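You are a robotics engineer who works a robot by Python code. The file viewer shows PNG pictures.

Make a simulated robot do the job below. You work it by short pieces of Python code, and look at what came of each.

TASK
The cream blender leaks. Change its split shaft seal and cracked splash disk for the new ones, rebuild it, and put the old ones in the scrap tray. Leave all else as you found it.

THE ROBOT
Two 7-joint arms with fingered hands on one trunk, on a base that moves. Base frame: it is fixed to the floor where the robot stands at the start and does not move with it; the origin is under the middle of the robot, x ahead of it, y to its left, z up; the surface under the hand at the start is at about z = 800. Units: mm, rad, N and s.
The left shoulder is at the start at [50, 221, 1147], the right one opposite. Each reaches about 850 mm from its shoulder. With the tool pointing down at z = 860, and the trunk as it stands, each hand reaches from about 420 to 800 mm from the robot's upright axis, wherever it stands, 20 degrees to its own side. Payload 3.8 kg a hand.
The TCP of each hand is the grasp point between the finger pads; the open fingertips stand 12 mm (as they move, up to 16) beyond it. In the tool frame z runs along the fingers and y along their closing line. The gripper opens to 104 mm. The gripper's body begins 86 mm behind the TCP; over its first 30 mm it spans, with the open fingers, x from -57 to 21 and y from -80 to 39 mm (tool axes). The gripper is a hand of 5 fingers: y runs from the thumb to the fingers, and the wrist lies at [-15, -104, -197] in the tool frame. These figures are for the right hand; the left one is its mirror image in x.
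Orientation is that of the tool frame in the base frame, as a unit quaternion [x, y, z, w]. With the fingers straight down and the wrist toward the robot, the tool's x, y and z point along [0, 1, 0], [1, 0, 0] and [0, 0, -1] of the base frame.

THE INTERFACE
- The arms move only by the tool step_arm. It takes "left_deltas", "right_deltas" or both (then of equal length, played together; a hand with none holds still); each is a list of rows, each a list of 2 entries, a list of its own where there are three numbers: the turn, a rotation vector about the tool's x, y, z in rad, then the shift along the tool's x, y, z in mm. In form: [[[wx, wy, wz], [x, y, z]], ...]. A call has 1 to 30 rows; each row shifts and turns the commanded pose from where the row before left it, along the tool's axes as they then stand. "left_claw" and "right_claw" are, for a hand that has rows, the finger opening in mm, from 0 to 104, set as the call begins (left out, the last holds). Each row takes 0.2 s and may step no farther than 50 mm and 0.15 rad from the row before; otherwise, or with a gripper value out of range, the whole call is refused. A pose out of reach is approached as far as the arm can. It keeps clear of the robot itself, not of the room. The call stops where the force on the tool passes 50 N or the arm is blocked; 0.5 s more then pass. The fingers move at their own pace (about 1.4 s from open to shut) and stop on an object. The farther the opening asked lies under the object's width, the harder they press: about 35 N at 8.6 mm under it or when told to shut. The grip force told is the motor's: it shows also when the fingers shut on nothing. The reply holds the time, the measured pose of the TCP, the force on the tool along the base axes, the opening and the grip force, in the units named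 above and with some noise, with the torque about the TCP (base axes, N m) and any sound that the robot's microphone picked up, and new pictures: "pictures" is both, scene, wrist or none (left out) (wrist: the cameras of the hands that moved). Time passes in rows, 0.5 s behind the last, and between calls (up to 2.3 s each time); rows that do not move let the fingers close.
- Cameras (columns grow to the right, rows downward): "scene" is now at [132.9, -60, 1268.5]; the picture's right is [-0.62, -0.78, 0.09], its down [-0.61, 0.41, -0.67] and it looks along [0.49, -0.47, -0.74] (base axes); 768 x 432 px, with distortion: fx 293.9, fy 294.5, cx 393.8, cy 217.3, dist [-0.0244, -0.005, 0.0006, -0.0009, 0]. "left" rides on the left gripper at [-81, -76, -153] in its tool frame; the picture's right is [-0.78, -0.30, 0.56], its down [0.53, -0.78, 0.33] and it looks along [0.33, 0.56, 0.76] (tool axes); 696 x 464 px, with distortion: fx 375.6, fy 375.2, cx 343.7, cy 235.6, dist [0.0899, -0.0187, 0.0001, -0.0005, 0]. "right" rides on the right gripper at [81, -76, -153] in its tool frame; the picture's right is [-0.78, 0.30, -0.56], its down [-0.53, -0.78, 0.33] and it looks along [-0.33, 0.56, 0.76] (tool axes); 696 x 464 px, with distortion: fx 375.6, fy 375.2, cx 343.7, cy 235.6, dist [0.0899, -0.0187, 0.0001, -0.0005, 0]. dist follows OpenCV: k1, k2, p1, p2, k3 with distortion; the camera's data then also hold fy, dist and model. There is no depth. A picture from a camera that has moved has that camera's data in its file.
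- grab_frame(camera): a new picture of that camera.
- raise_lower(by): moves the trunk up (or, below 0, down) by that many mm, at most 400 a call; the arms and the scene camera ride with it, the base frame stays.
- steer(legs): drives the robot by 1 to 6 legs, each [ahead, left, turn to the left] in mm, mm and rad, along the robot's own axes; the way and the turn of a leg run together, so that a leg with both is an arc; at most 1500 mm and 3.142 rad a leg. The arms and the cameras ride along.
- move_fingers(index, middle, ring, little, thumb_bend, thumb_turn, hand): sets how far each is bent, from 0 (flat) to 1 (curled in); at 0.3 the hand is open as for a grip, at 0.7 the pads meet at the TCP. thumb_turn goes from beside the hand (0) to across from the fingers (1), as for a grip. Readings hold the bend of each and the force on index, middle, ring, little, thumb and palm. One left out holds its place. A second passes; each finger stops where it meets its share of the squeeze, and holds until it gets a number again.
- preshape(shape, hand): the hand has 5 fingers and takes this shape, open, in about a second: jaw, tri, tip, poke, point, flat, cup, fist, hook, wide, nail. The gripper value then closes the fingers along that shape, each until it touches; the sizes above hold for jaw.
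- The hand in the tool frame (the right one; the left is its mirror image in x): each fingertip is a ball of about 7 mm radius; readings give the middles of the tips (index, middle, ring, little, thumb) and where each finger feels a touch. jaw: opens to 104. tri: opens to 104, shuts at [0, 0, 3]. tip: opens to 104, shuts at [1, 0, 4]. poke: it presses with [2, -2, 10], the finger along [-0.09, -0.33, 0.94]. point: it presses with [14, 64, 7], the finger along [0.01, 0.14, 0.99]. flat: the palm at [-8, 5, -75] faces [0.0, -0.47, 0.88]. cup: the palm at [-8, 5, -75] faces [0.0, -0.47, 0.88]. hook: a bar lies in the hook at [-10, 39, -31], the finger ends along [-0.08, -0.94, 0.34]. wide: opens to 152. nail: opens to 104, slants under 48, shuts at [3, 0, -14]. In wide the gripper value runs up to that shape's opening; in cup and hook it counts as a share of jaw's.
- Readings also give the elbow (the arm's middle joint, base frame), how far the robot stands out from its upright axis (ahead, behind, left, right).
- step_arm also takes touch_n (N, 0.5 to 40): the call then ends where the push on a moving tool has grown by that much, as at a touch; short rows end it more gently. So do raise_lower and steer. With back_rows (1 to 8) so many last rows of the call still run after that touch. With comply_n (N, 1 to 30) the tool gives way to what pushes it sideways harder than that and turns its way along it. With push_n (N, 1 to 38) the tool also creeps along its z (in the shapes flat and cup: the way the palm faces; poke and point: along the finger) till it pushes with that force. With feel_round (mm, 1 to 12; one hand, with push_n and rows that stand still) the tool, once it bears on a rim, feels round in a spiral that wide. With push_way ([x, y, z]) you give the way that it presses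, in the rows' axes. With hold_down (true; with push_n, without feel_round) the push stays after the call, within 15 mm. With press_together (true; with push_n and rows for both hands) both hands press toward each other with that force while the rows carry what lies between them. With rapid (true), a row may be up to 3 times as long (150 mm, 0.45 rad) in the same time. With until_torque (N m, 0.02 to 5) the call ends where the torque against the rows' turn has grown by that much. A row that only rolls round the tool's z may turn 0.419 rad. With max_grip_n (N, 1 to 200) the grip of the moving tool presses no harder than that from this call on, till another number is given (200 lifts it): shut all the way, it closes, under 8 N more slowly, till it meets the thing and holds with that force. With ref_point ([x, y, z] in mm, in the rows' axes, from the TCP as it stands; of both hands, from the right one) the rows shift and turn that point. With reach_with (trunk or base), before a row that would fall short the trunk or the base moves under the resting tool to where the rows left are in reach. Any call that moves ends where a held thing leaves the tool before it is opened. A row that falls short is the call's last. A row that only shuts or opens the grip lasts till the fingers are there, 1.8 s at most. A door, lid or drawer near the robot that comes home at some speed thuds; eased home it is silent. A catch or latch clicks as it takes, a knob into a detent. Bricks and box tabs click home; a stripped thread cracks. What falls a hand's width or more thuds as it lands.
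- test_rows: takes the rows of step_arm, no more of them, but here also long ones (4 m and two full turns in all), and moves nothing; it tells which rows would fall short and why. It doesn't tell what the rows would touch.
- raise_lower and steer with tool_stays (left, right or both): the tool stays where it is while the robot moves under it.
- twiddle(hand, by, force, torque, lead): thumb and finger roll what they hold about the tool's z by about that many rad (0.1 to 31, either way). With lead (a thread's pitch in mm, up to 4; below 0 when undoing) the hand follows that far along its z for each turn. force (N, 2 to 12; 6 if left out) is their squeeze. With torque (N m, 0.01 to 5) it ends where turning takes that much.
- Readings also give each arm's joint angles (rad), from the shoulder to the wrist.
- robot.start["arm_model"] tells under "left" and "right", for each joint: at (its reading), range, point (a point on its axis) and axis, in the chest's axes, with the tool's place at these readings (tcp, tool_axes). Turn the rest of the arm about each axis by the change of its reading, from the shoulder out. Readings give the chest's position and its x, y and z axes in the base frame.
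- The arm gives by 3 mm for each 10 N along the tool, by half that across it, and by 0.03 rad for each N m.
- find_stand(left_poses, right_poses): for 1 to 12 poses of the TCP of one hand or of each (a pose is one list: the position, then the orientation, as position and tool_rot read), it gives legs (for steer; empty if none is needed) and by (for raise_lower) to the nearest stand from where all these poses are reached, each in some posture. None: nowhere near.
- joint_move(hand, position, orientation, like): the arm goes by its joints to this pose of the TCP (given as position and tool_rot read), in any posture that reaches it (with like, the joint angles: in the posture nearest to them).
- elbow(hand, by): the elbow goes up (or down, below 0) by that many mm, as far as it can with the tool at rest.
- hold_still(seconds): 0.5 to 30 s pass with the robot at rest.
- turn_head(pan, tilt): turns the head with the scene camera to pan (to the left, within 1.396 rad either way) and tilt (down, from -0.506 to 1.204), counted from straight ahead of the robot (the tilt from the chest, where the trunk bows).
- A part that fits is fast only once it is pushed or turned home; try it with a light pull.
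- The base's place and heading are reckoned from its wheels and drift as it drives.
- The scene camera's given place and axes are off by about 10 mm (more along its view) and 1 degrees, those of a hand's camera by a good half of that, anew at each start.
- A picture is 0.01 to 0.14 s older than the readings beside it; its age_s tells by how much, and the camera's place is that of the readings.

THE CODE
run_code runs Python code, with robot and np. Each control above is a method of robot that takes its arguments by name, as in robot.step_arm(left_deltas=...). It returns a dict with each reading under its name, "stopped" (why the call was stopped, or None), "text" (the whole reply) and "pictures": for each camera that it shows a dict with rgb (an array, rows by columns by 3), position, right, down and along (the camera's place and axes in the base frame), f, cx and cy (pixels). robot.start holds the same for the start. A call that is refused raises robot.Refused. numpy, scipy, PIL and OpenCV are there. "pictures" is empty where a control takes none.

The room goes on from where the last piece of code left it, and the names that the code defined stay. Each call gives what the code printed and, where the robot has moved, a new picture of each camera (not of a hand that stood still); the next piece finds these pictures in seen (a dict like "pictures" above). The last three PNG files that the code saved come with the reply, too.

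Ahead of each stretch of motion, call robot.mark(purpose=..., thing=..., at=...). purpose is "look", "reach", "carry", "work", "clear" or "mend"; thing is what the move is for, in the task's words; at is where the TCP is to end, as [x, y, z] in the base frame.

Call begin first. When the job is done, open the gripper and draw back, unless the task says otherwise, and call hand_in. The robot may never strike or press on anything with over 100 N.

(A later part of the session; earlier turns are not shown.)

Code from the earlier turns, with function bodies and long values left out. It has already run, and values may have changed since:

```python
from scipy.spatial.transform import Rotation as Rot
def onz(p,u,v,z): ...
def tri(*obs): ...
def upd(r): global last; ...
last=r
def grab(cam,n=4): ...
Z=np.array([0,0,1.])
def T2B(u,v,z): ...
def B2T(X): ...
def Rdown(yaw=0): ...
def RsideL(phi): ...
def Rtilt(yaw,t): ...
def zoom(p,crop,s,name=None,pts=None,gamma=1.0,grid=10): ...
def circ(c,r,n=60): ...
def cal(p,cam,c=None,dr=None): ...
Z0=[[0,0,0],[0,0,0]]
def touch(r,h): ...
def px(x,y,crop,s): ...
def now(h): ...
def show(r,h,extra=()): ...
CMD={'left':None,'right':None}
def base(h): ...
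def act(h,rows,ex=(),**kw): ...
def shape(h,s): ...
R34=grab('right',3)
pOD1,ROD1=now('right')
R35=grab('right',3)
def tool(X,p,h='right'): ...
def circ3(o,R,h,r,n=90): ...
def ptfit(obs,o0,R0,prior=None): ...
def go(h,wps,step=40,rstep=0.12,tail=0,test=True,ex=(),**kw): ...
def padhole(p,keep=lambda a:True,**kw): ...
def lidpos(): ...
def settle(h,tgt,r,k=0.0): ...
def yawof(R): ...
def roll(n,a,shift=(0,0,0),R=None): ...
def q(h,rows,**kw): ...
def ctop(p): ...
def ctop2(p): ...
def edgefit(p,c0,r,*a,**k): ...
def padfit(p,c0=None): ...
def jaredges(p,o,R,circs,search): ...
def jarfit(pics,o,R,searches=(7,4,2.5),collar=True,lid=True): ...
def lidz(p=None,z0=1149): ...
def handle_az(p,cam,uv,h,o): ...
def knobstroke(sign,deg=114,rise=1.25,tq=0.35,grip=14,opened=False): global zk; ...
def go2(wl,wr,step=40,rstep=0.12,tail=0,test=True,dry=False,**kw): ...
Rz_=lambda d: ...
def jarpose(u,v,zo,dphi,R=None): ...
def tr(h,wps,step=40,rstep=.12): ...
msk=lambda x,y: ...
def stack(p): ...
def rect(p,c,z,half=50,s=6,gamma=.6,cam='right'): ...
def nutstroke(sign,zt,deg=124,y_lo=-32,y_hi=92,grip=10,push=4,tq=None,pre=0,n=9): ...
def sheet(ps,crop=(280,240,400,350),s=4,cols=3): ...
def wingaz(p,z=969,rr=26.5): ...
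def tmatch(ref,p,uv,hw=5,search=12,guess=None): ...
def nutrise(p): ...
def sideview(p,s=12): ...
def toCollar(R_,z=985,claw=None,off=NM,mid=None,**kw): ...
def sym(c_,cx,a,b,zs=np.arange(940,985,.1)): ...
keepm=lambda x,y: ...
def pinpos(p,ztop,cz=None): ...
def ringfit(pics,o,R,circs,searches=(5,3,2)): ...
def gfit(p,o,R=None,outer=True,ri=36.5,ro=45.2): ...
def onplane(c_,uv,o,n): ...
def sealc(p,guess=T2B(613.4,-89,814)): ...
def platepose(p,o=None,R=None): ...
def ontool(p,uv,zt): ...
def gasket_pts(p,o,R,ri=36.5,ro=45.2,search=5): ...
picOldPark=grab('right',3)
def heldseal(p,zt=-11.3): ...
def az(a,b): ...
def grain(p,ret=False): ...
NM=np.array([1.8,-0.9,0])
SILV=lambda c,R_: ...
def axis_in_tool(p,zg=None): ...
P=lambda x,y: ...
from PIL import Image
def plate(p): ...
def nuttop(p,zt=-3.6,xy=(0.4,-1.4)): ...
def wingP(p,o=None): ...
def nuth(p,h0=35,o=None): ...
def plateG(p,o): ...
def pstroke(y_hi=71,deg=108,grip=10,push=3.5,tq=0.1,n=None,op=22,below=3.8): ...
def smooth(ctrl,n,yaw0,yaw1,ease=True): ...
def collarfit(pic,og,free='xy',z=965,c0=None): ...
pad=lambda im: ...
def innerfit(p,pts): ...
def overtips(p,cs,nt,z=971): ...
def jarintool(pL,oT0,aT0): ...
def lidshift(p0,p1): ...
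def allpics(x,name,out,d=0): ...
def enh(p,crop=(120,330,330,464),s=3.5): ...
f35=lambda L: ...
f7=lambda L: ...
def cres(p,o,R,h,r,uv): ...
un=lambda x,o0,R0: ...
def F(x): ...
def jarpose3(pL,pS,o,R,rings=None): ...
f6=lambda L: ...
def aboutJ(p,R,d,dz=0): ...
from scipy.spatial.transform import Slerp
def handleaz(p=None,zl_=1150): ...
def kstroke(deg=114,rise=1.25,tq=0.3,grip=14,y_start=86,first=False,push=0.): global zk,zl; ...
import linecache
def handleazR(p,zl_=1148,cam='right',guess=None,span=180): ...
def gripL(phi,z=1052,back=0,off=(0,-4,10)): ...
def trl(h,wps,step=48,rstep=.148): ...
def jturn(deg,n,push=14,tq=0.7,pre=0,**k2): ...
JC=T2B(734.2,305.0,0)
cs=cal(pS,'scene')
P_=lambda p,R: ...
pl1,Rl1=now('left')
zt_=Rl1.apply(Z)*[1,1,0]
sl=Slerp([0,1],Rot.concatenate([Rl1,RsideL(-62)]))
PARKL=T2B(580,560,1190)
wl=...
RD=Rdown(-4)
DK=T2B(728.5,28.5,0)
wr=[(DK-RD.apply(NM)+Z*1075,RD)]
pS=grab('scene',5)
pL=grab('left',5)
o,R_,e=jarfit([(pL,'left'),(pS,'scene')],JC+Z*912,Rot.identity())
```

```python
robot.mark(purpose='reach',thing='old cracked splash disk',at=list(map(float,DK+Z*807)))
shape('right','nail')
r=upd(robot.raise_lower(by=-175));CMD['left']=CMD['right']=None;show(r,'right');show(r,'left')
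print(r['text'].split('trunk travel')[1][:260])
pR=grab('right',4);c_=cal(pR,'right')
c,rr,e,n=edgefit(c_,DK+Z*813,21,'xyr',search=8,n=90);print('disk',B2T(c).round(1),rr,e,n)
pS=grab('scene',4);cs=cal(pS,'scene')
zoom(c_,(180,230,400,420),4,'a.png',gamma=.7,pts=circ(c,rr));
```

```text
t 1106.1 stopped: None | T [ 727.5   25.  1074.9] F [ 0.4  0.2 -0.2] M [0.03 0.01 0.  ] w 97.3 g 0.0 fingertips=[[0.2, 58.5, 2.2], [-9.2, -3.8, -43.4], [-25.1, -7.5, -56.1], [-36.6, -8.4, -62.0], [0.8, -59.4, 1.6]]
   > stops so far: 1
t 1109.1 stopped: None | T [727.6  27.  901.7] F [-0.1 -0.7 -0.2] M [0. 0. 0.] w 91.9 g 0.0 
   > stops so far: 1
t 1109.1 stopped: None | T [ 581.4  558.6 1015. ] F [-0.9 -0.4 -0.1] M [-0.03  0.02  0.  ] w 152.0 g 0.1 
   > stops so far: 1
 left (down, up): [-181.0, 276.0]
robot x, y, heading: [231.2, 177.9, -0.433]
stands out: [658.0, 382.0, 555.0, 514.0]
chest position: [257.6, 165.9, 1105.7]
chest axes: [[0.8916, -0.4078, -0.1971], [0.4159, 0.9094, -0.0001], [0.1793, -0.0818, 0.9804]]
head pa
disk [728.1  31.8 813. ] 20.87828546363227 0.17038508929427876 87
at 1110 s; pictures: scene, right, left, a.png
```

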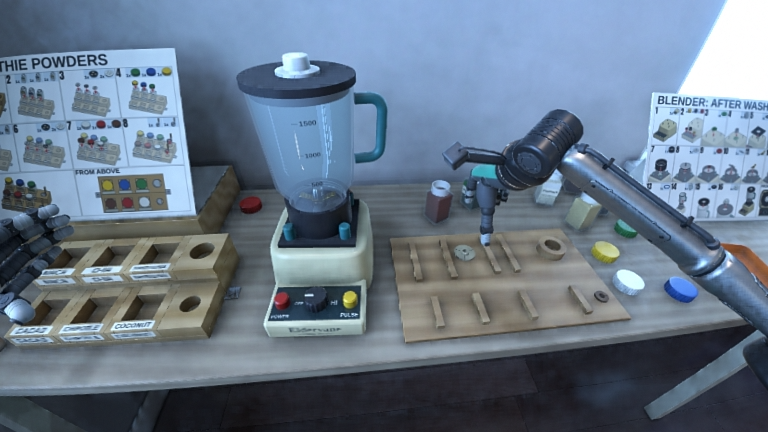

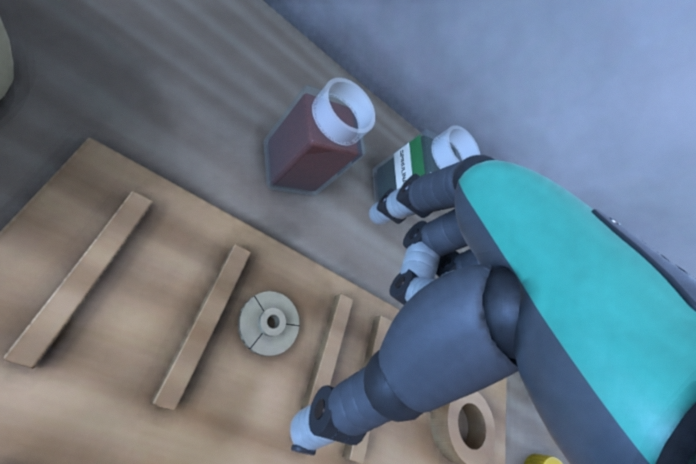

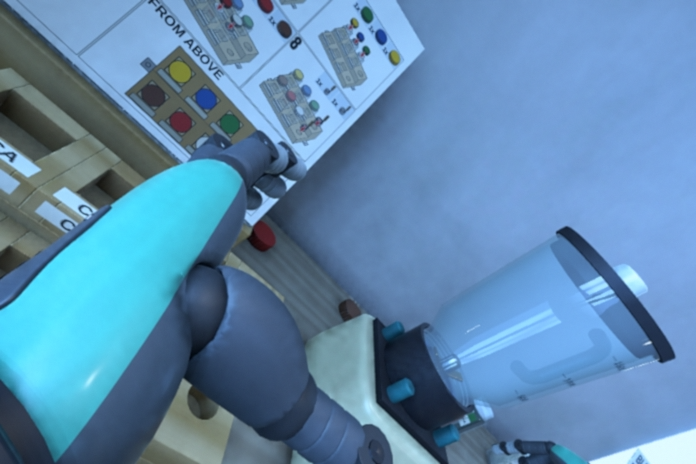

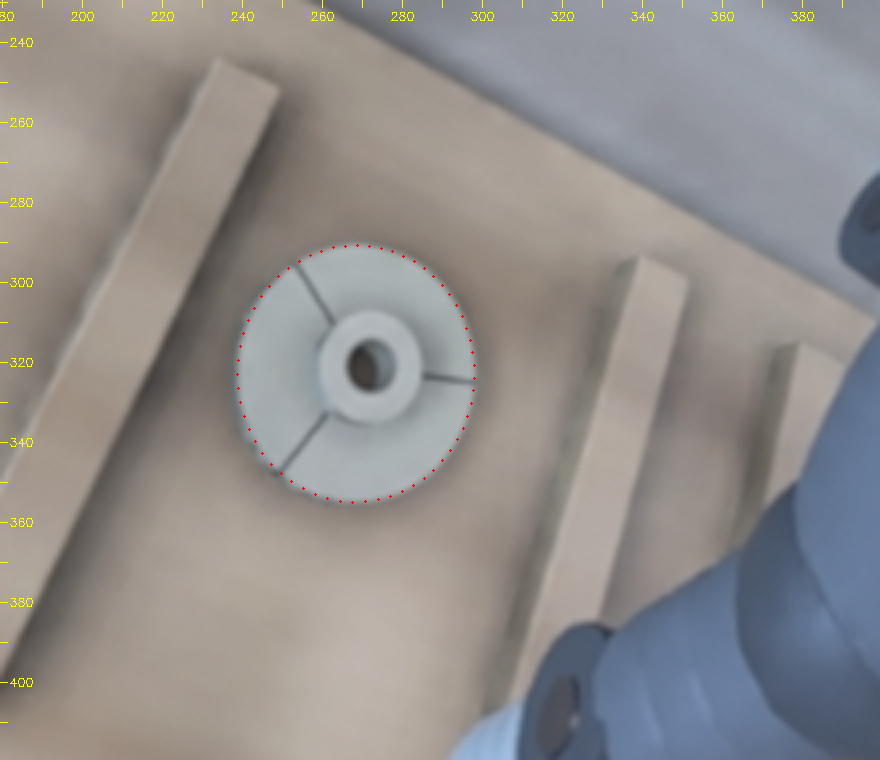

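```python
DK=T2B(728.6,30.3,0);tg=DK-RD.apply([2.0,-0.8,0])
r=go('right',[(tg+Z*880,RD),(tg+Z*840,RD),(tg+Z*825,RD)],step=14,tail=2,claw=27,ex=['fingertips'])
pR=grab('right',4);c_=cal(pR,'right')
c,rr,e,n=edgefit(c_,DK+Z*813.5,21,'xy',search=6,n=90,mask=lambda x,y:x>335 and y>310);print('disk',B2T(c).round(1),e,n,tool(c,pR).round(1))
cc,rr,e,n=edgefit(cal(R35,'right'),T2B(729,29.5,813.5),21,'xy',search=6,n=90,mask=lambda x,y:x>335 and y>310);print('ref in tool',tool(cc,R35).round(1),e,n)
for uv in ((630,-520),(620,-495),(610,-480)):
    for yaw,t in ((-45,0),(-45,10),(-45,20),(-55,15)):
        print(uv,yaw,t,end=' ');trl('right',[(T2B(700,-60,900),Rdown(-15)),(T2B(630,-380,900),Rtilt(yaw,t)),(T2B(*uv,860),Rtilt(yaw,t)),(T2B(*uv,800),Rtilt(yaw,t))])
```

```text
t 1114.9 stopped: None | T [730.   27.9 827.1] F [-0.4 -0.1 -0.3] M [ 0.04 -0.01  0.  ] w 26.8 g 0.1 fingertips=[[2.2, 21.2, -14.5], [-9.6, -4.1, -46.8], [-25.0, -7.1, -54.9], [-35.8, -7.0, -62.5], [2.6, -22.2, -15.8]]
   > stops so far: 1
disk [728.2  31.5 813.5] 0.1695227151418019 65 [ 3.5 -2.  13.6]
ref in tool [ 5.  -1.9 -6.1] 0.2670355907802867 48
(630, -520) -45 0 16 every row is in reach
(630, -520) -45 10 16 every row is in reach
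(630, -520) -45 20 16 every row is in reach
(630, -520) -55 15 16 every row is in reach
(620, -495) -45 0 15 every row is in reach
(620, -495) -45 10 15 every row is in reach
(620, -495) -45 20 15 every row is in reach
(620, -495) -55 15 15 every row is in reach
(610, -480) -45 0 15 every row is in reach
(610, -480) -45 10 15 every row is in reach
(610, -480) -45 20 15 every row is in reach
(610, -480) -55 15 15 every row is in reach
at 1115 s; pictures: scene, right
```

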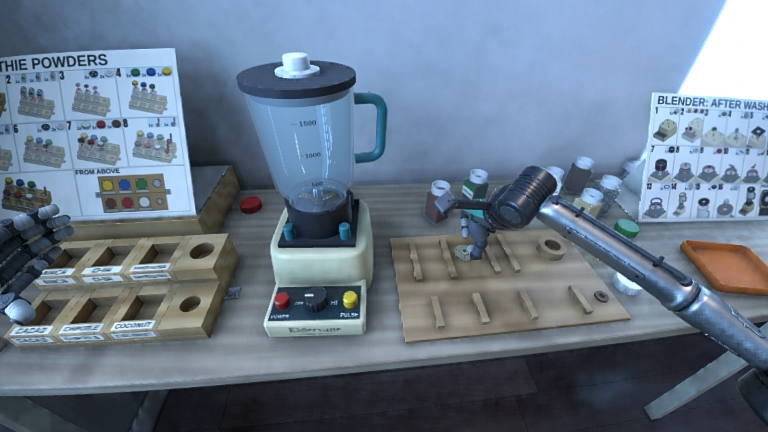

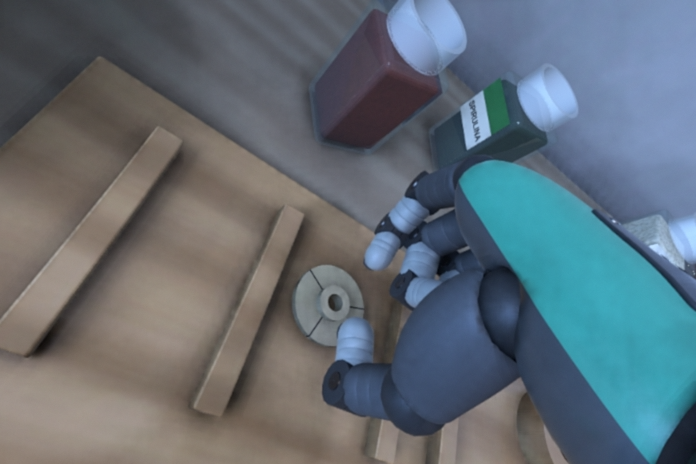

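```python
pc,Rc0=base('right')
r=go('right',[(pc*[1,1,0]+RD.apply([0.4,-0.5,0])+Z*814,RD),(pc*[1,1,0]+RD.apply([0.4,-0.5,0])+Z*803,RD)],step=3,touch_n=2,ex=['finger forces']);print(touch(r,'right'))
r=act('right',[Z0]*5,claw=0,max_grip_n=7,push_n=2,ex=['finger forces','fingertips']);print(touch(r,'right'))
pA_=grab('right',3)
TRAY=T2B(632,-525,0)
robot.mark(purpose='carry',thing='old cracked splash disk',at=list(map(float,TRAY+Z*802)))
r=act('right',[[[0,0,0],[0,0,-4]],[[0,0,0],[0,0,-8]],[[0,0,0],[0,0,-8]],[[0,0,0],[0,0,-10]]],ex=['finger forces'])
pB_=grab('right',3);sheet([pA_,pB_],crop=(280,220,440,380),s=4.5,cols=2)
```

```text
t 1118.0 stopped: stopped in row 8 (right hand): the force on the tool changed by as much as was asked; the commanded pose now lies on the row's line, as far along as the tool got | T [728.7  28.6 804.1] F [-0.4 -0.4  2. ] M [ 0.01 -0.04 -0.02] w 27.4 g 0.0 finger forces=[2.1, 0.1, 0.0, 0.1, 0.0, 0.0]
   > stops so far: 1
['right_touch: [[6.2, 16.4, -7.2], -, -, -, -]']
t 1120.4 stopped: None | T [728.5  29.3 806.2] F [-1.5 -0.3  3.6] M [-0.    0.03  0.02] w 11.0 g 7.1 finger forces=[8.4, 0.0, 0.0, 0.1, 9.0, 0.0] fingertips=[[2.5, 8.9, -13.4], [-9.0, -3.4, -57.0], [-25.3, -5.8, -63.8], [-35.8, -5.5, -70.3], [3.1, -17.7, -14.6]]
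   > stops so far: 1
['right_touch: [[6.6, 3.8, -7.7], -, -, -, [5.3, -13.1, -8.1]]']
t 1121.6 stopped: None | T [727.9  28.  834.6] F [ 0.2 -0.1 -1.5] M [ 0.02 -0.   -0.03] w 10.6 g 7.1 finger forces=[7.0, 0.0, 0.0, 0.0, 7.0, 0.0]
   > stops so far: 1
at 1122 s; pictures: scene, right, a.png
```

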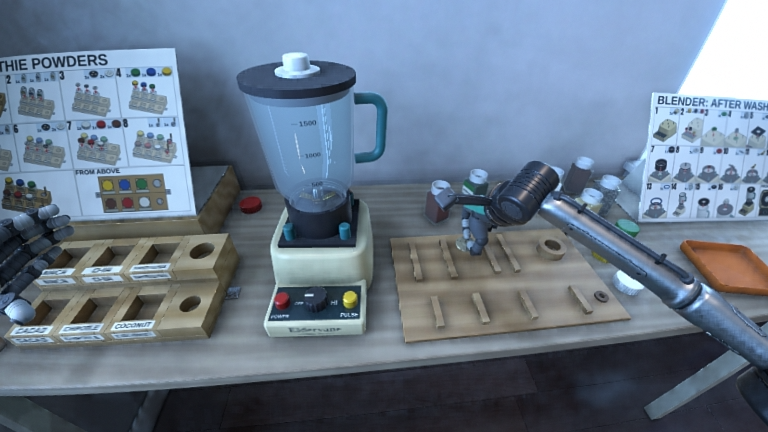

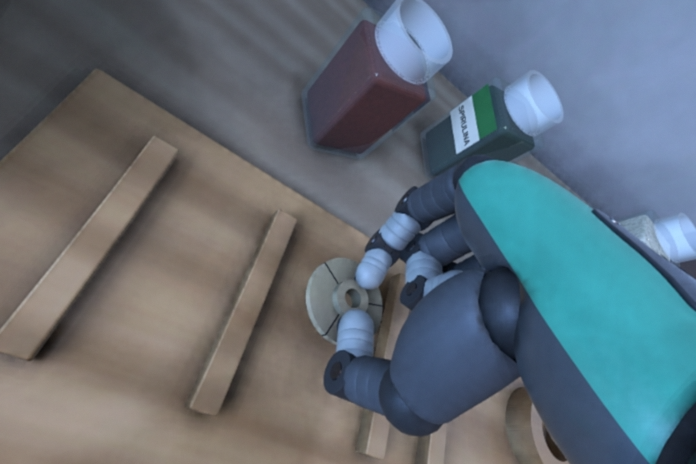

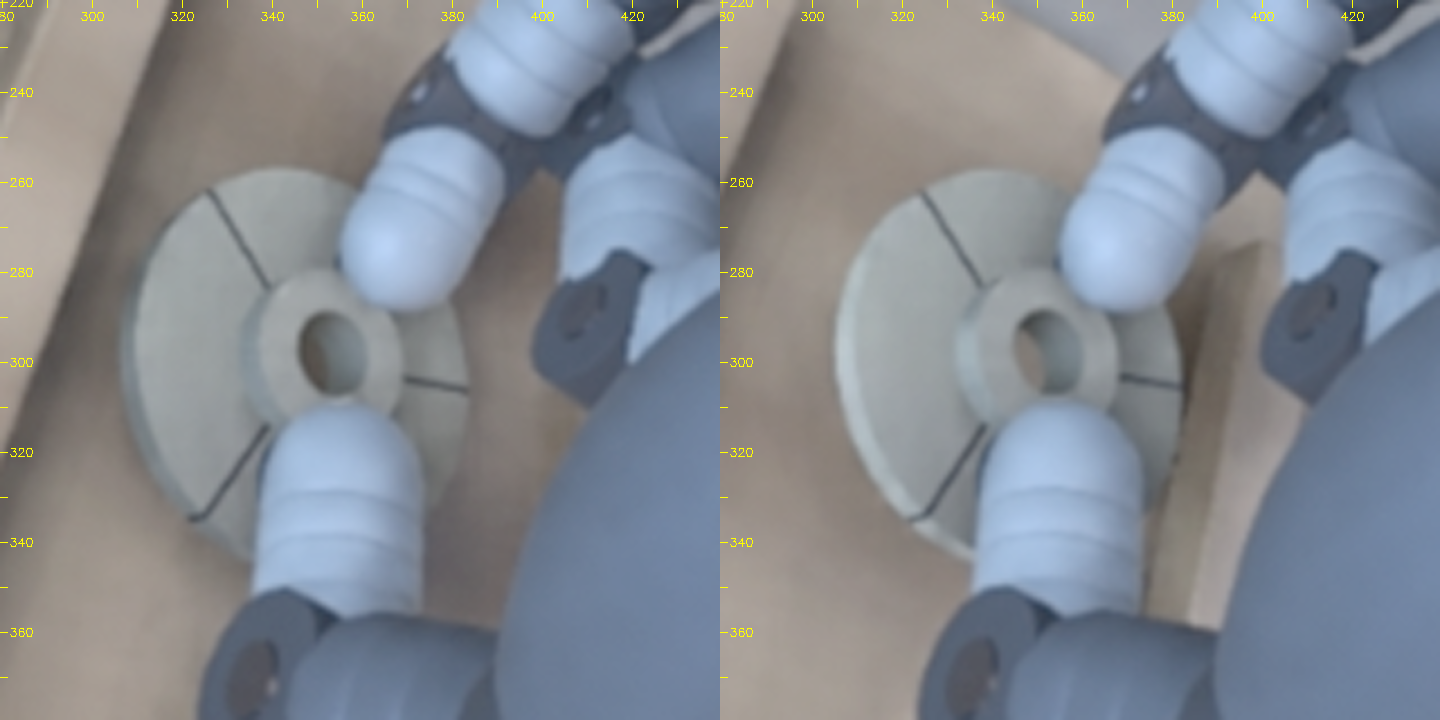

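```python
CMD['right']=None
ctrl=np.array([B2T(now('right')[0]),[722,5,865],[695,-100,892],[655,-300,895],[638,-470,885],[634,-520,858]])
W,L=smooth(ctrl,17,-4,-45);print(L)
r=go('right',W,step=48,rstep=.14,tail=1,ex=['finger forces'])
pR=grab('right',4);c_=cal(pR,'right');picTray=pR
zoom(c_,(100,120,560,464),2.6,'a.png',gamma=.8,pts=np.vstack([circ(T2B(634,-520,802),21,24),[T2B(634,-520,802)]]));
```

```text
582.3685753813562
t 1124.4 stopped: stopped in row 12 (right hand): the held thing left the tool; the commanded pose is now the measured one | T [ 657.  -326.   896.7] F [-0.2  0.2  0.7] M [-0.02  0.02  0.  ] w 0.2 g 0.0 finger forces=[0.0, 0.0, 0.0, 0.0, 0.1, 0.0]
   > stops so far: 1
Traceback (most recent call last):
  File "code270", line 5, in <module>
    r=go('right',W,step=48,rstep=.14,tail=1,ex=['finger forces'])
  File "code60", line 12, in go
    if r['stopped'] and not any(k in kw for k in ('touch_n','until_torque','feel_round')): raise RuntimeError('unexpected stop')
                                                                                           ^^^^^^^^^^^^^^^^^^^^^^^^^^^^^^^^^^^^^
RuntimeError: unexpected stop
at 1125 s; pictures: scene, right
```

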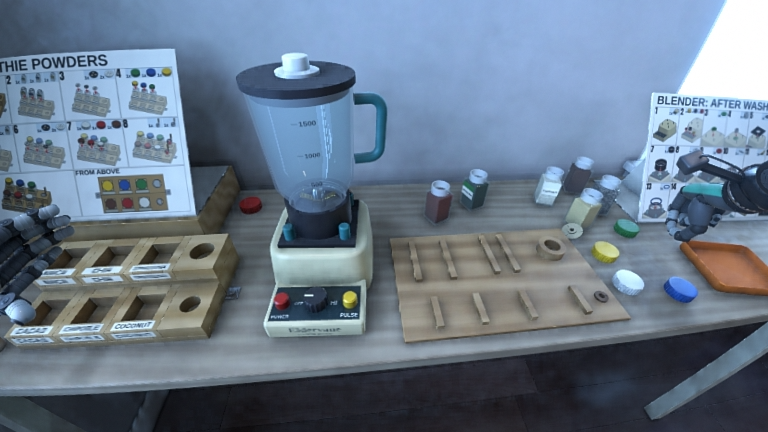

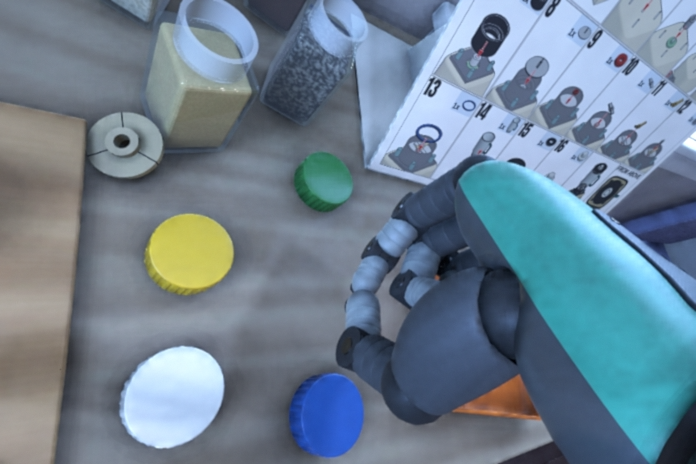

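```python
pR=grab('right',6);c_=cal(pR,'right');pS=grab('scene',6);cs=cal(pS,'scene');picDrop=(pR,pS)
print(last['text'].split('\n')[-3:])
X,e=tri((c_,122,141.5),(cs,573,229));print('hub top',B2T(X),e)
for z in (800,803,806):
    c,rr,e,n=edgefit(c_,onz(c_,124,146,z),21,'xyr',search=5,n=90);print(z,B2T(c).round(1),round(rr,2),round(e,2),n)
a=zoom(c_,(60,0,280,220),4,gamma=.8);b=zoom(cs,(530,160,640,270),8,gamma=.8)
Image.fromarray(np.hstack([a,b])).save('a.png')
```

```text
['head pan, tilt: [-0.12, 0.499]', 'stops so far: 1', 'stopped in row 12 (right hand): the held thing left the tool; the commanded pose is now the measured one']
hub top [ 767.39 -233.32  819.2 ] [1.5, 1.5]
800 [ 775.4 -233.1  800. ] 19.62 0.66 21
803 [ 773.2 -233.5  803. ] 18.77 0.84 20
806 [ 771.6 -232.6  806. ] 18.91 0.52 28
at 1125 s; pictures: a.png
```

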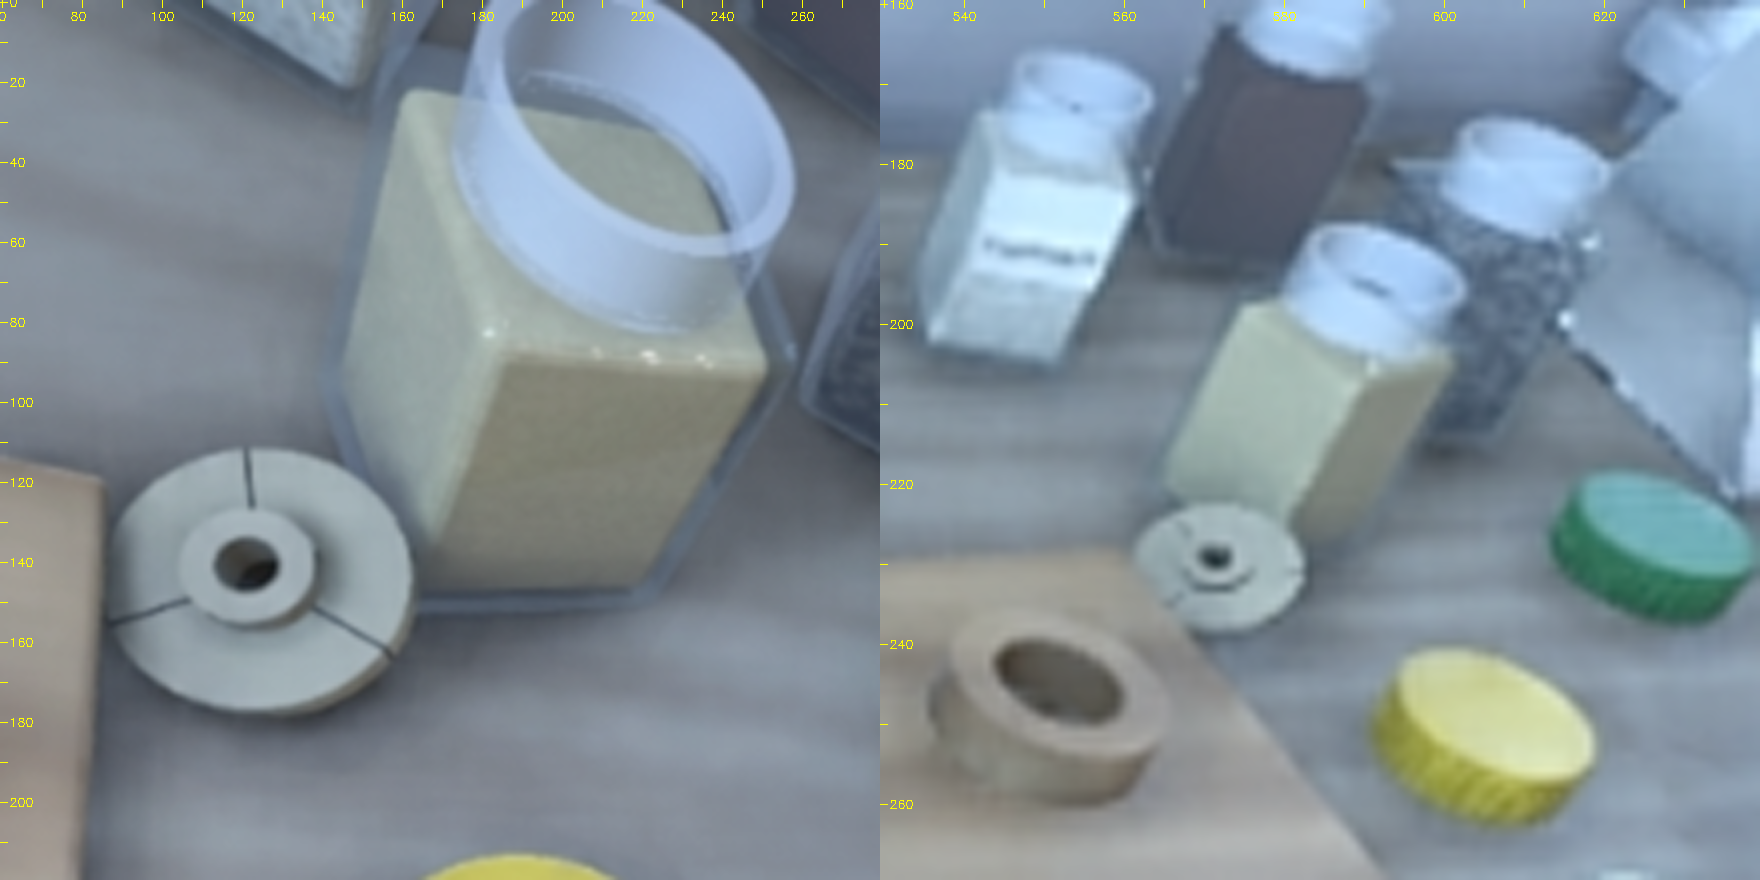

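```python
fa=lambda L:[px(x,y,(60,0),4) for x,y in L];fb=lambda L:[px(x-880,y,(530,160),8) for x,y in L]
rim=fa([(250,447),(190,460),(140,492),(110,540),(108,610),(130,655),(180,693),(255,711),(330,700),(385,655),(411,590),(405,535),(375,490),(320,458)])
hub=fa([(250,508),(205,522),(181,565),(200,605),(250,623),(295,607),(316,567),(295,523)])
rimS=fb([(1220,503),(1165,516),(1136,552),(1150,590),(1215,629),(1270,620),(1303,577),(1280,526)])
best=None
for n0 in (T2B(-.3,.4,.87),T2B(0,.5,.87),T2B(-.4,.2,.9)):
    R0=Rot.from_rotvec(np.cross(Z,n0))
    o,R,e=ptfit([(c_,0,21,rim),(c_,4.5,8.9,hub)],T2B(770,-233,812),R0);print('right only',B2T(o).round(1),B2T(R.apply(Z)).round(2),round(e,2))
    o2,R2,e=ptfit([(c_,0,21,rim),(c_,4.5,8.9,hub),(cs,0,21,rimS)],T2B(770,-233,812),R0);print('both',B2T(o2).round(1),B2T(R2.apply(Z)).round(2),round(e,2))
oD,RDk=o,R;nD=RDk.apply(Z)
P=circ3(oD,RDk,0,21,72);print('lowest',B2T(P[P[:,2].argmin()]).round(1),'highest',B2T(P[P[:,2].argmax()]).round(1))
print('board corner',B2T(onz(c_,*px(103,480,(60,0),4),809.5)).round(1),B2T(onz(c_,*px(80,870,(60,0),4),809.5)).round(1))
print('jar base',[B2T(onz(c_,*px(x,y,(60,0),4),799)).round(1) for x,y in ((322,395),(410,610),(655,605))])
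for z in (870,880,890): 
    c,rr,e,n=edgefit(c_,onz(c_,221,27,z),17,'xyr',search=6,n=90);print('neck',z,B2T(c).round(1),round(rr,1),round(e,2),n)
print('neck tri',B2T(tri((c_,221,27),(cs,592.5,193.3))[0]))
print('yellow cap',B2T(onz(c_,190,250,812)).round(),'green',B2T(onz(c_,327,178,812)).round())
```

```text
right only [ 771.2 -234.8  813.5] [-0.15  0.45  0.88] 0.18
both [ 771.1 -234.8  813.6] [-0.15  0.45  0.88] 0.36
right only [ 771.2 -234.8  813.5] [-0.15  0.45  0.88] 0.18
both [ 771.  -234.8  813.6] [-0.15  0.45  0.88] 0.36
right only [ 771.2 -234.8  813.5] [-0.15  0.45  0.88] 0.18
both [ 771.1 -234.8  813.6] [-0.15  0.45  0.88] 0.36
lowest [ 765.  -217.4  803.5] highest [ 777.4 -252.3  823.4]
board corner [ 785.  -215.5  809.5] [ 723.4 -215.5  809.5]
jar base [array([ 816.8, -244.1,  799. ]), array([ 778.5, -256.9,  799. ]), array([ 788.6, -297.8,  799. ])]
neck 870 [ 826.4 -277.8  870. ] 19.5 0.11 54
neck 880 [ 815.6 -274.3  880. ] 18.4 0.11 54
neck 890 [ 804.8 -270.9  890. ] 17.3 0.12 54
neck tri [ 801.38 -270.33  891.6 ]
yellow cap [ 706. -270.  812.] green [ 773. -379.  812.]
at 1125 s; pictures: none, as the robot has not moved
```

```python
RG=Rdown(18.5)*Rot.from_euler('y',-42,degrees=True)
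cD=oD-nD*1.7
PIN=np.array([0,-1.2,3.5])
pG_=cD-RG.apply(PIN);print(B2T(pG_).round(1),B2T(RG.apply(np.eye(3))).round(2))
p,R=now('right');print(yawof(R))
sl=Slerp([0,1],Rot.concatenate([R,RG]))
Wg=[(T2B(680,-255,900),sl(.4)),(T2B(725,-190,890),sl(.85)),(pG_-RG.apply([0,0,62]),RG),(pG_-RG.apply([0,0,30]),RG)]
CMD['right']=None
tr('right',Wg+[(pG_,RG)],step=30)
for nm,x in dict(cam=[81,-76,-153],wrist=[-15,-104,-197],little=[-54,25,-48],palm=[24,0,-86],thumbIP=[0,-50,-15],idx=[0,55,-40]).items(): print(nm,B2T(pG_+RG.apply(x)).round())
```

```text
[ 771.8 -233.   814.6] [[-0.24  0.7  -0.67]
 [ 0.95  0.32 -0.  ]
 [ 0.21 -0.63 -0.74]]
-30.63085336280891
15 every row is in reach
cam [ 648. -103.  874.]
wrist [ 635. -152.  971.]
little [ 798. -233.  886.]
palm [ 748. -162.  862.]
thumbIP [ 721. -239.  826.]
idx [ 815. -190.  844.]
at 1125 s; pictures: scene
```

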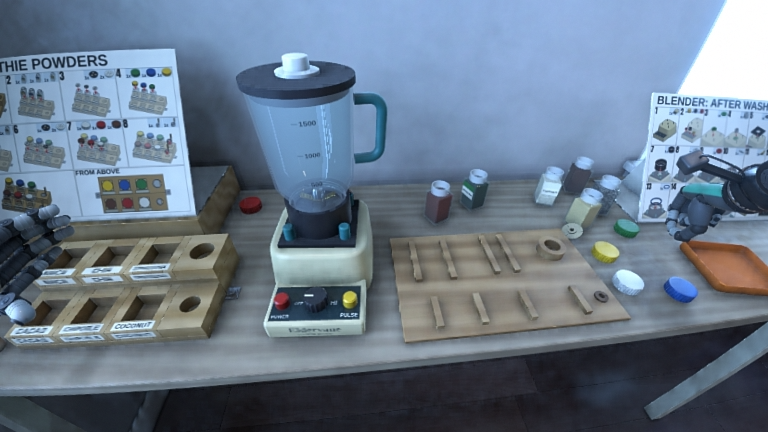

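```python
robot.mark(purpose='mend',thing='old cracked splash disk (dropped)',at=list(map(float,pG_)))
shape('right','tip');CMD['right']=None
r=go('right',Wg,step=26,rstep=.1,tail=2,claw=56,ex=['fingertips'])
pR=grab('right',5);c2=cal(pR,'right')
D=[];c,rr,e,n=edgefit(c2,oD,21,'xy',search=6,n=90,normal=nD,dbg=D,mask=lambda x,y:x>315 and y>345);print(B2T(c).round(1),e,n,'in tool',tool(c-nD*1.7,pR).round(1))
zoom(c2,(220,180,460,420),4,'a.png',gamma=.7,pts=np.vstack([circ3(c,RDk,0,21,40),circ3(c,RDk,4.5,8.9,20)]));
```

```text
t 1125.5 stopped: None | T [ 657.2 -325.5  896.6] F [-0.6  0.7 -0.4] M [ 0.02  0.01 -0.04] w 97.8 g 0.1 fingertips=[[-0.2, 58.2, 3.2], [-8.0, -3.9, -48.7], [-25.0, -7.1, -55.9], [-36.0, -9.0, -62.1], [1.2, -56.7, 3.2]]
   > stops so far: 1
t 1129.1 stopped: None | T [ 763.1 -214.   835.1] F [-0.  -0.2  0.4] M [0.01 0.04 0.03] w 55.7 g 0.0 fingertips=[[-0.6, 35.5, 3.3], [-7.5, -4.1, -46.8], [-24.9, -7.7, -56.9], [-36.8, -7.7, -62.5], [0.2, -36.2, 2.9]]
   > stops so far: 1
[ 770.7 -236.1  813.5] 0.5861099390036593 32 in tool [-2.5  0.2 33.4]
at 1129 s; pictures: scene, right, a.png
```

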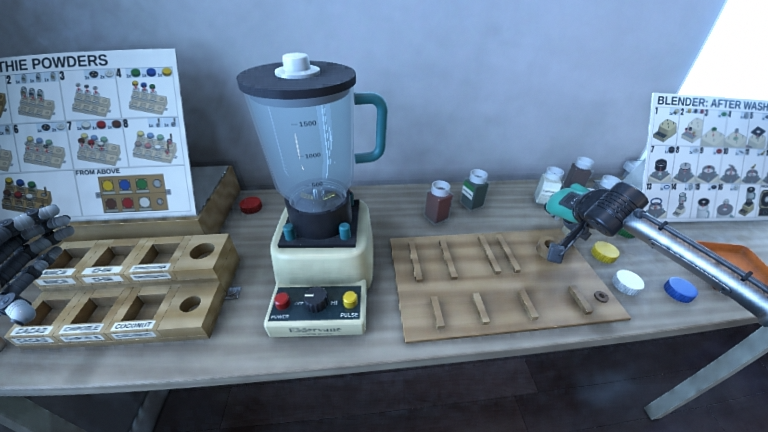

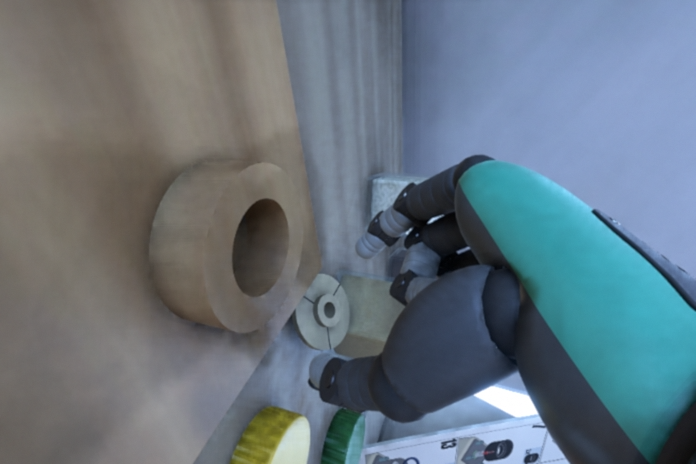

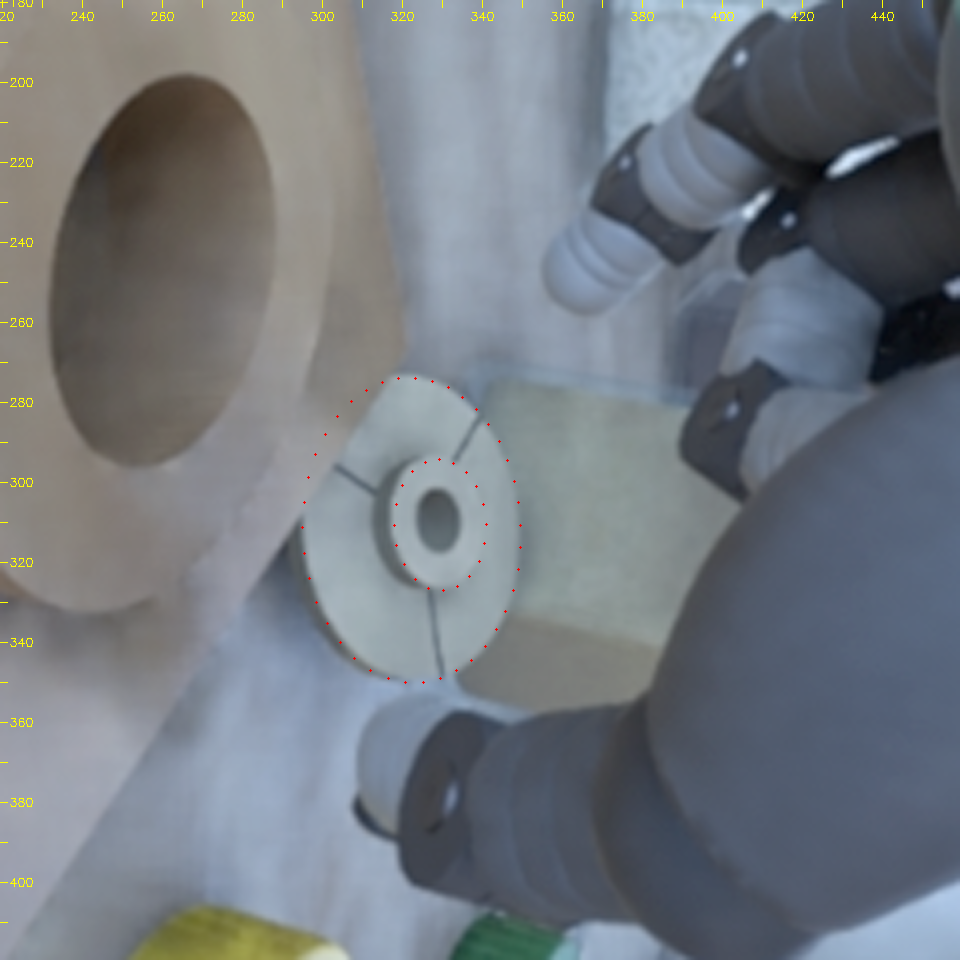

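```python
X,e=tri((c_,*px(247,565,(60,0),4)),(c2,*px(438,520,(220,180),4)));print(B2T(X),e)
cD=X-nD*6.2;t2=tool(cD,pR);print('disk mid in tool',t2.round(1))
d=t2-PIN;print(d.round(1))
rows=[[[0,0,0],[float(d[0]*.45),float(d[1]*.45),6.]]]*2+[[[0,0,0],[0,0,float((d[2]-12)/5)]]]*5+[Z0]
r=act('right',rows,touch_n=2,ex=['finger forces','fingertips'])
pR=grab('right',5);c3=cal(pR,'right')
c,rr,e,n=edgefit(c3,X,8.9,'xy',search=5,n=60,normal=nD);print(B2T(c).round(1),e,n,'in tool',tool(c-nD*6.2,pR).round(1),'by reading',tool(cD,pR).round(1))
zoom(c3,(260,210,440,390),5,'a.png',gamma=.7,pts=np.vstack([circ3(c-nD*4.5,RDk,0,21,40),circ3(c,RDk,0,8.9,20)]));
```

```text
[ 770.14 -232.83  817.3 ] [0.5, 0.5]
disk mid in tool [-1.5  0.8 32.7]
[-1.5  2.  29.2]
t 1131.1 stopped: None | T [ 772.8 -233.8  816.5] F [-0.1 -0.4 -0.3] M [ 0.01 -0.02  0.01] w 55.7 g 0.1 finger forces=[0.0, 0.0, 0.1, 0.0, 0.0, 0.1] fingertips=[[-0.6, 35.5, 3.3], [-7.5, -4.1, -46.8], [-24.9, -7.7, -56.9], [-36.8, -7.7, -62.5], [0.2, -36.2, 2.9]]
   > stops so far: 1
[ 768.7 -232.5  817.3] 0.2738011114700317 44 in tool [ 2.8 -3.4  3.7] by reading [ 2.2 -2.2  4.2]
at 1131 s; pictures: scene, right, a.png
```

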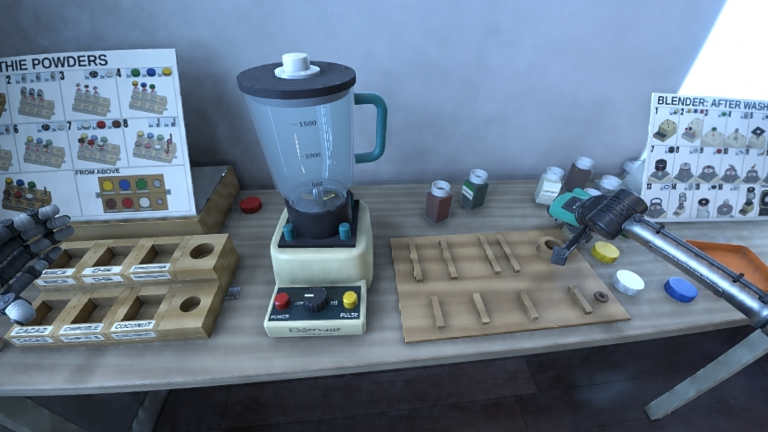

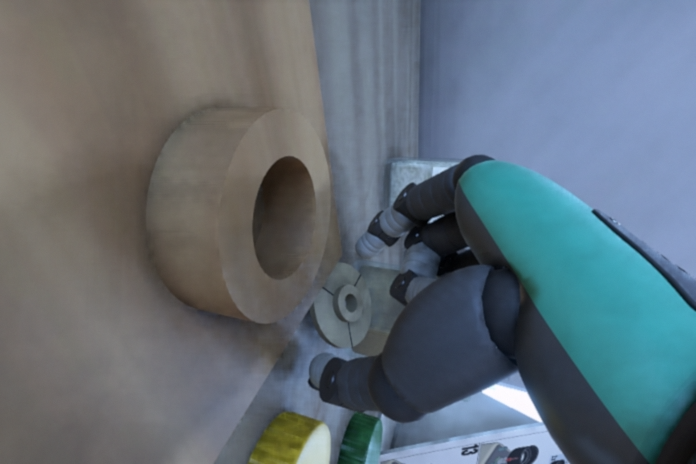

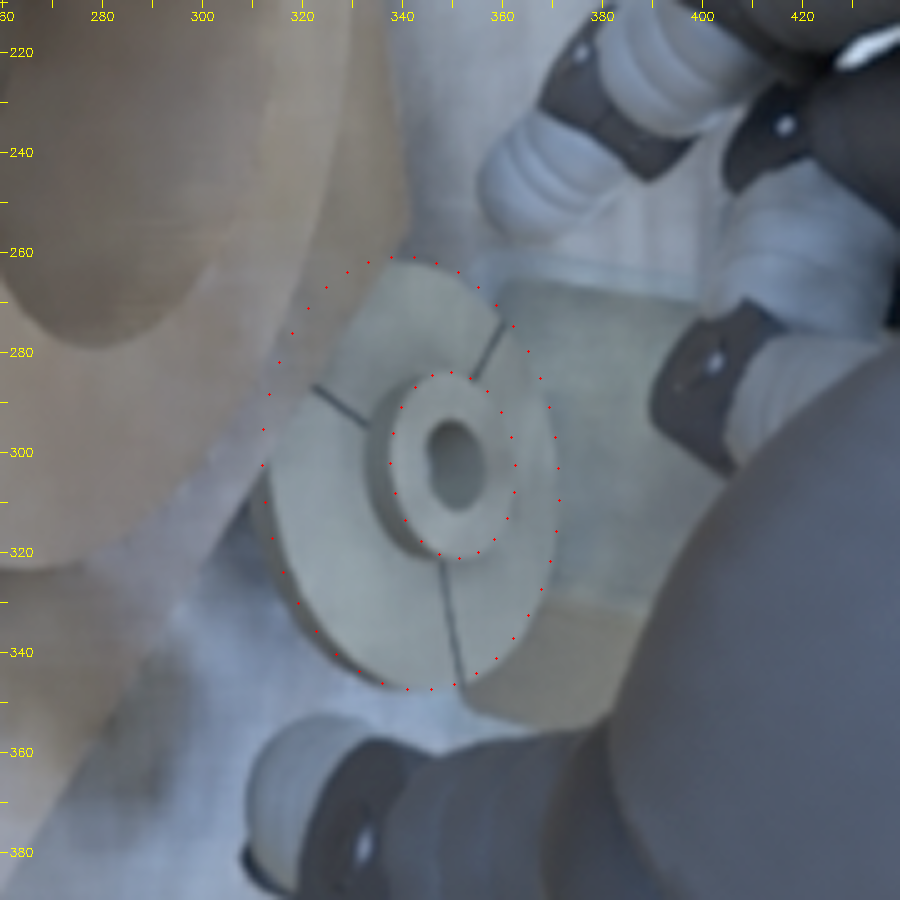

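```python
r=act('right',[[[0,0,0],[1.6,-1.0,0.4]]]+[Z0]*6,claw=0,max_grip_n=9,ex=['finger forces','fingertips']);print(touch(r,'right'))
pA_=grab('right',5);c3=cal(pA_,'right')
c,rr,e,n=edgefit(c3,X,8.9,'xy',search=5,n=60,normal=nD);print(B2T(c).round(1),e,n,'in tool',tool(c-nD*6.2,pA_).round(1))
zoom(c3,(260,210,440,390),5,'a.png',gamma=.7,pts=np.vstack([circ3(c-nD*4.5,RDk,0,21,40),circ3(c,RDk,0,8.9,20)]));
```

```text
t 1132.9 stopped: None | T [ 772.3 -233.5  814.9] F [ 0.3 -0.1 -1.1] M [-0.04  0.01  0.  ] w 35.0 g 9.0 finger forces=[8.5, 0.0, 0.0, 0.0, 8.8, 0.0] fingertips=[[0.8, 22.7, 3.5], [-8.7, -3.6, -54.1], [-24.3, -7.0, -60.6], [-35.8, -8.0, -66.2], [0.1, -27.7, 2.7]]
   > stops so far: 1
['right_touch: [[0.9, 17.9, 4.6], -, -, -, [0.0, -21.0, 3.5]]']
[ 769.3 -232.2  817.3] 0.35718588381666394 36 in tool [ 1.5 -2.4  2.8]
at 1133 s; pictures: scene, right, a.png
```

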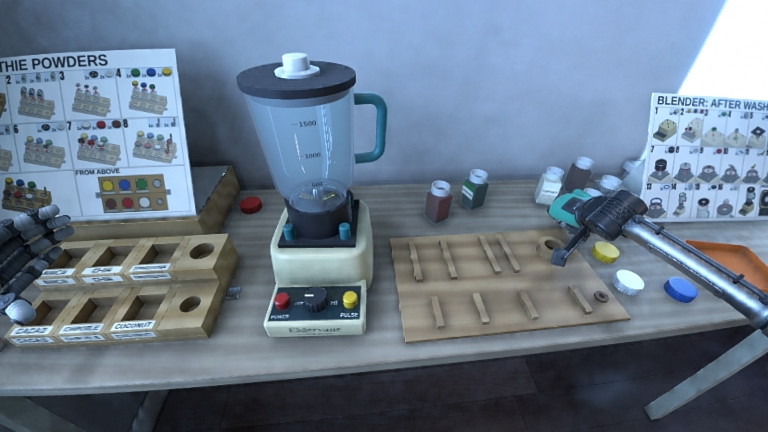

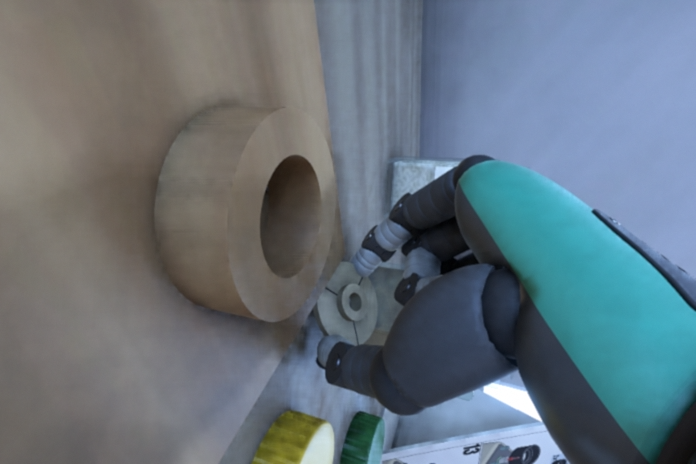

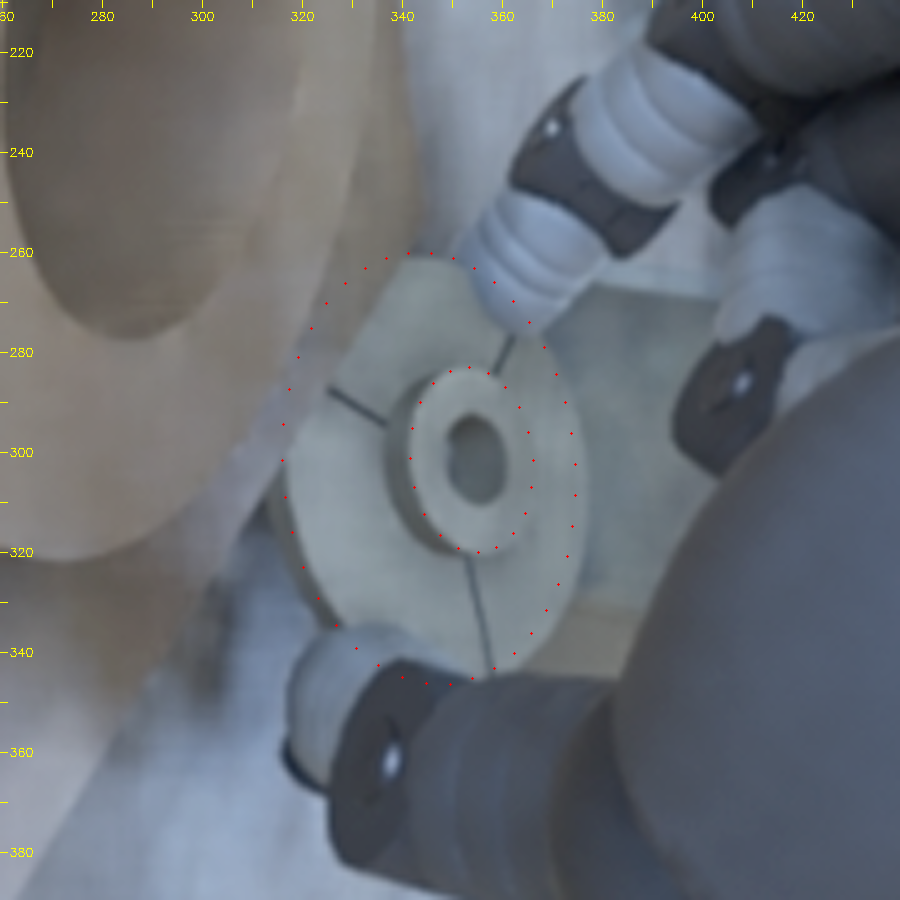

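```python
CMD['right']=None;p,R=now('right')
r=go('right',[(p+T2B(-3,-0.3,5),R),(p+T2B(-9,0,15),R),(p+T2B(-20,8,38),R)],step=5,tail=1,ex=['finger forces','fingertips']);print(touch(r,'right'))
pB_=grab('right',4);sheet([pA_,pB_],crop=(280,220,440,380),s=4.5,cols=2)
```

```text
t 1135.4 stopped: None | T [ 751.7 -223.7  853.6] F [ 0.4  0.1 -1.3] M [0.   0.02 0.02] w 34.3 g 8.7 finger forces=[8.7, 0.0, 0.0, 0.1, 8.6, 0.1] fingertips=[[0.8, 22.7, 3.5], [-8.6, -2.5, -58.6], [-24.9, -5.2, -66.1], [-36.8, -5.5, -70.9], [1.0, -27.4, 2.7]]
   > stops so far: 1
['right_touch: [[1.1, 17.1, 4.0], -, -, -, [1.6, -21.0, 3.0]]']
at 1135 s; pictures: scene, right, a.png
```

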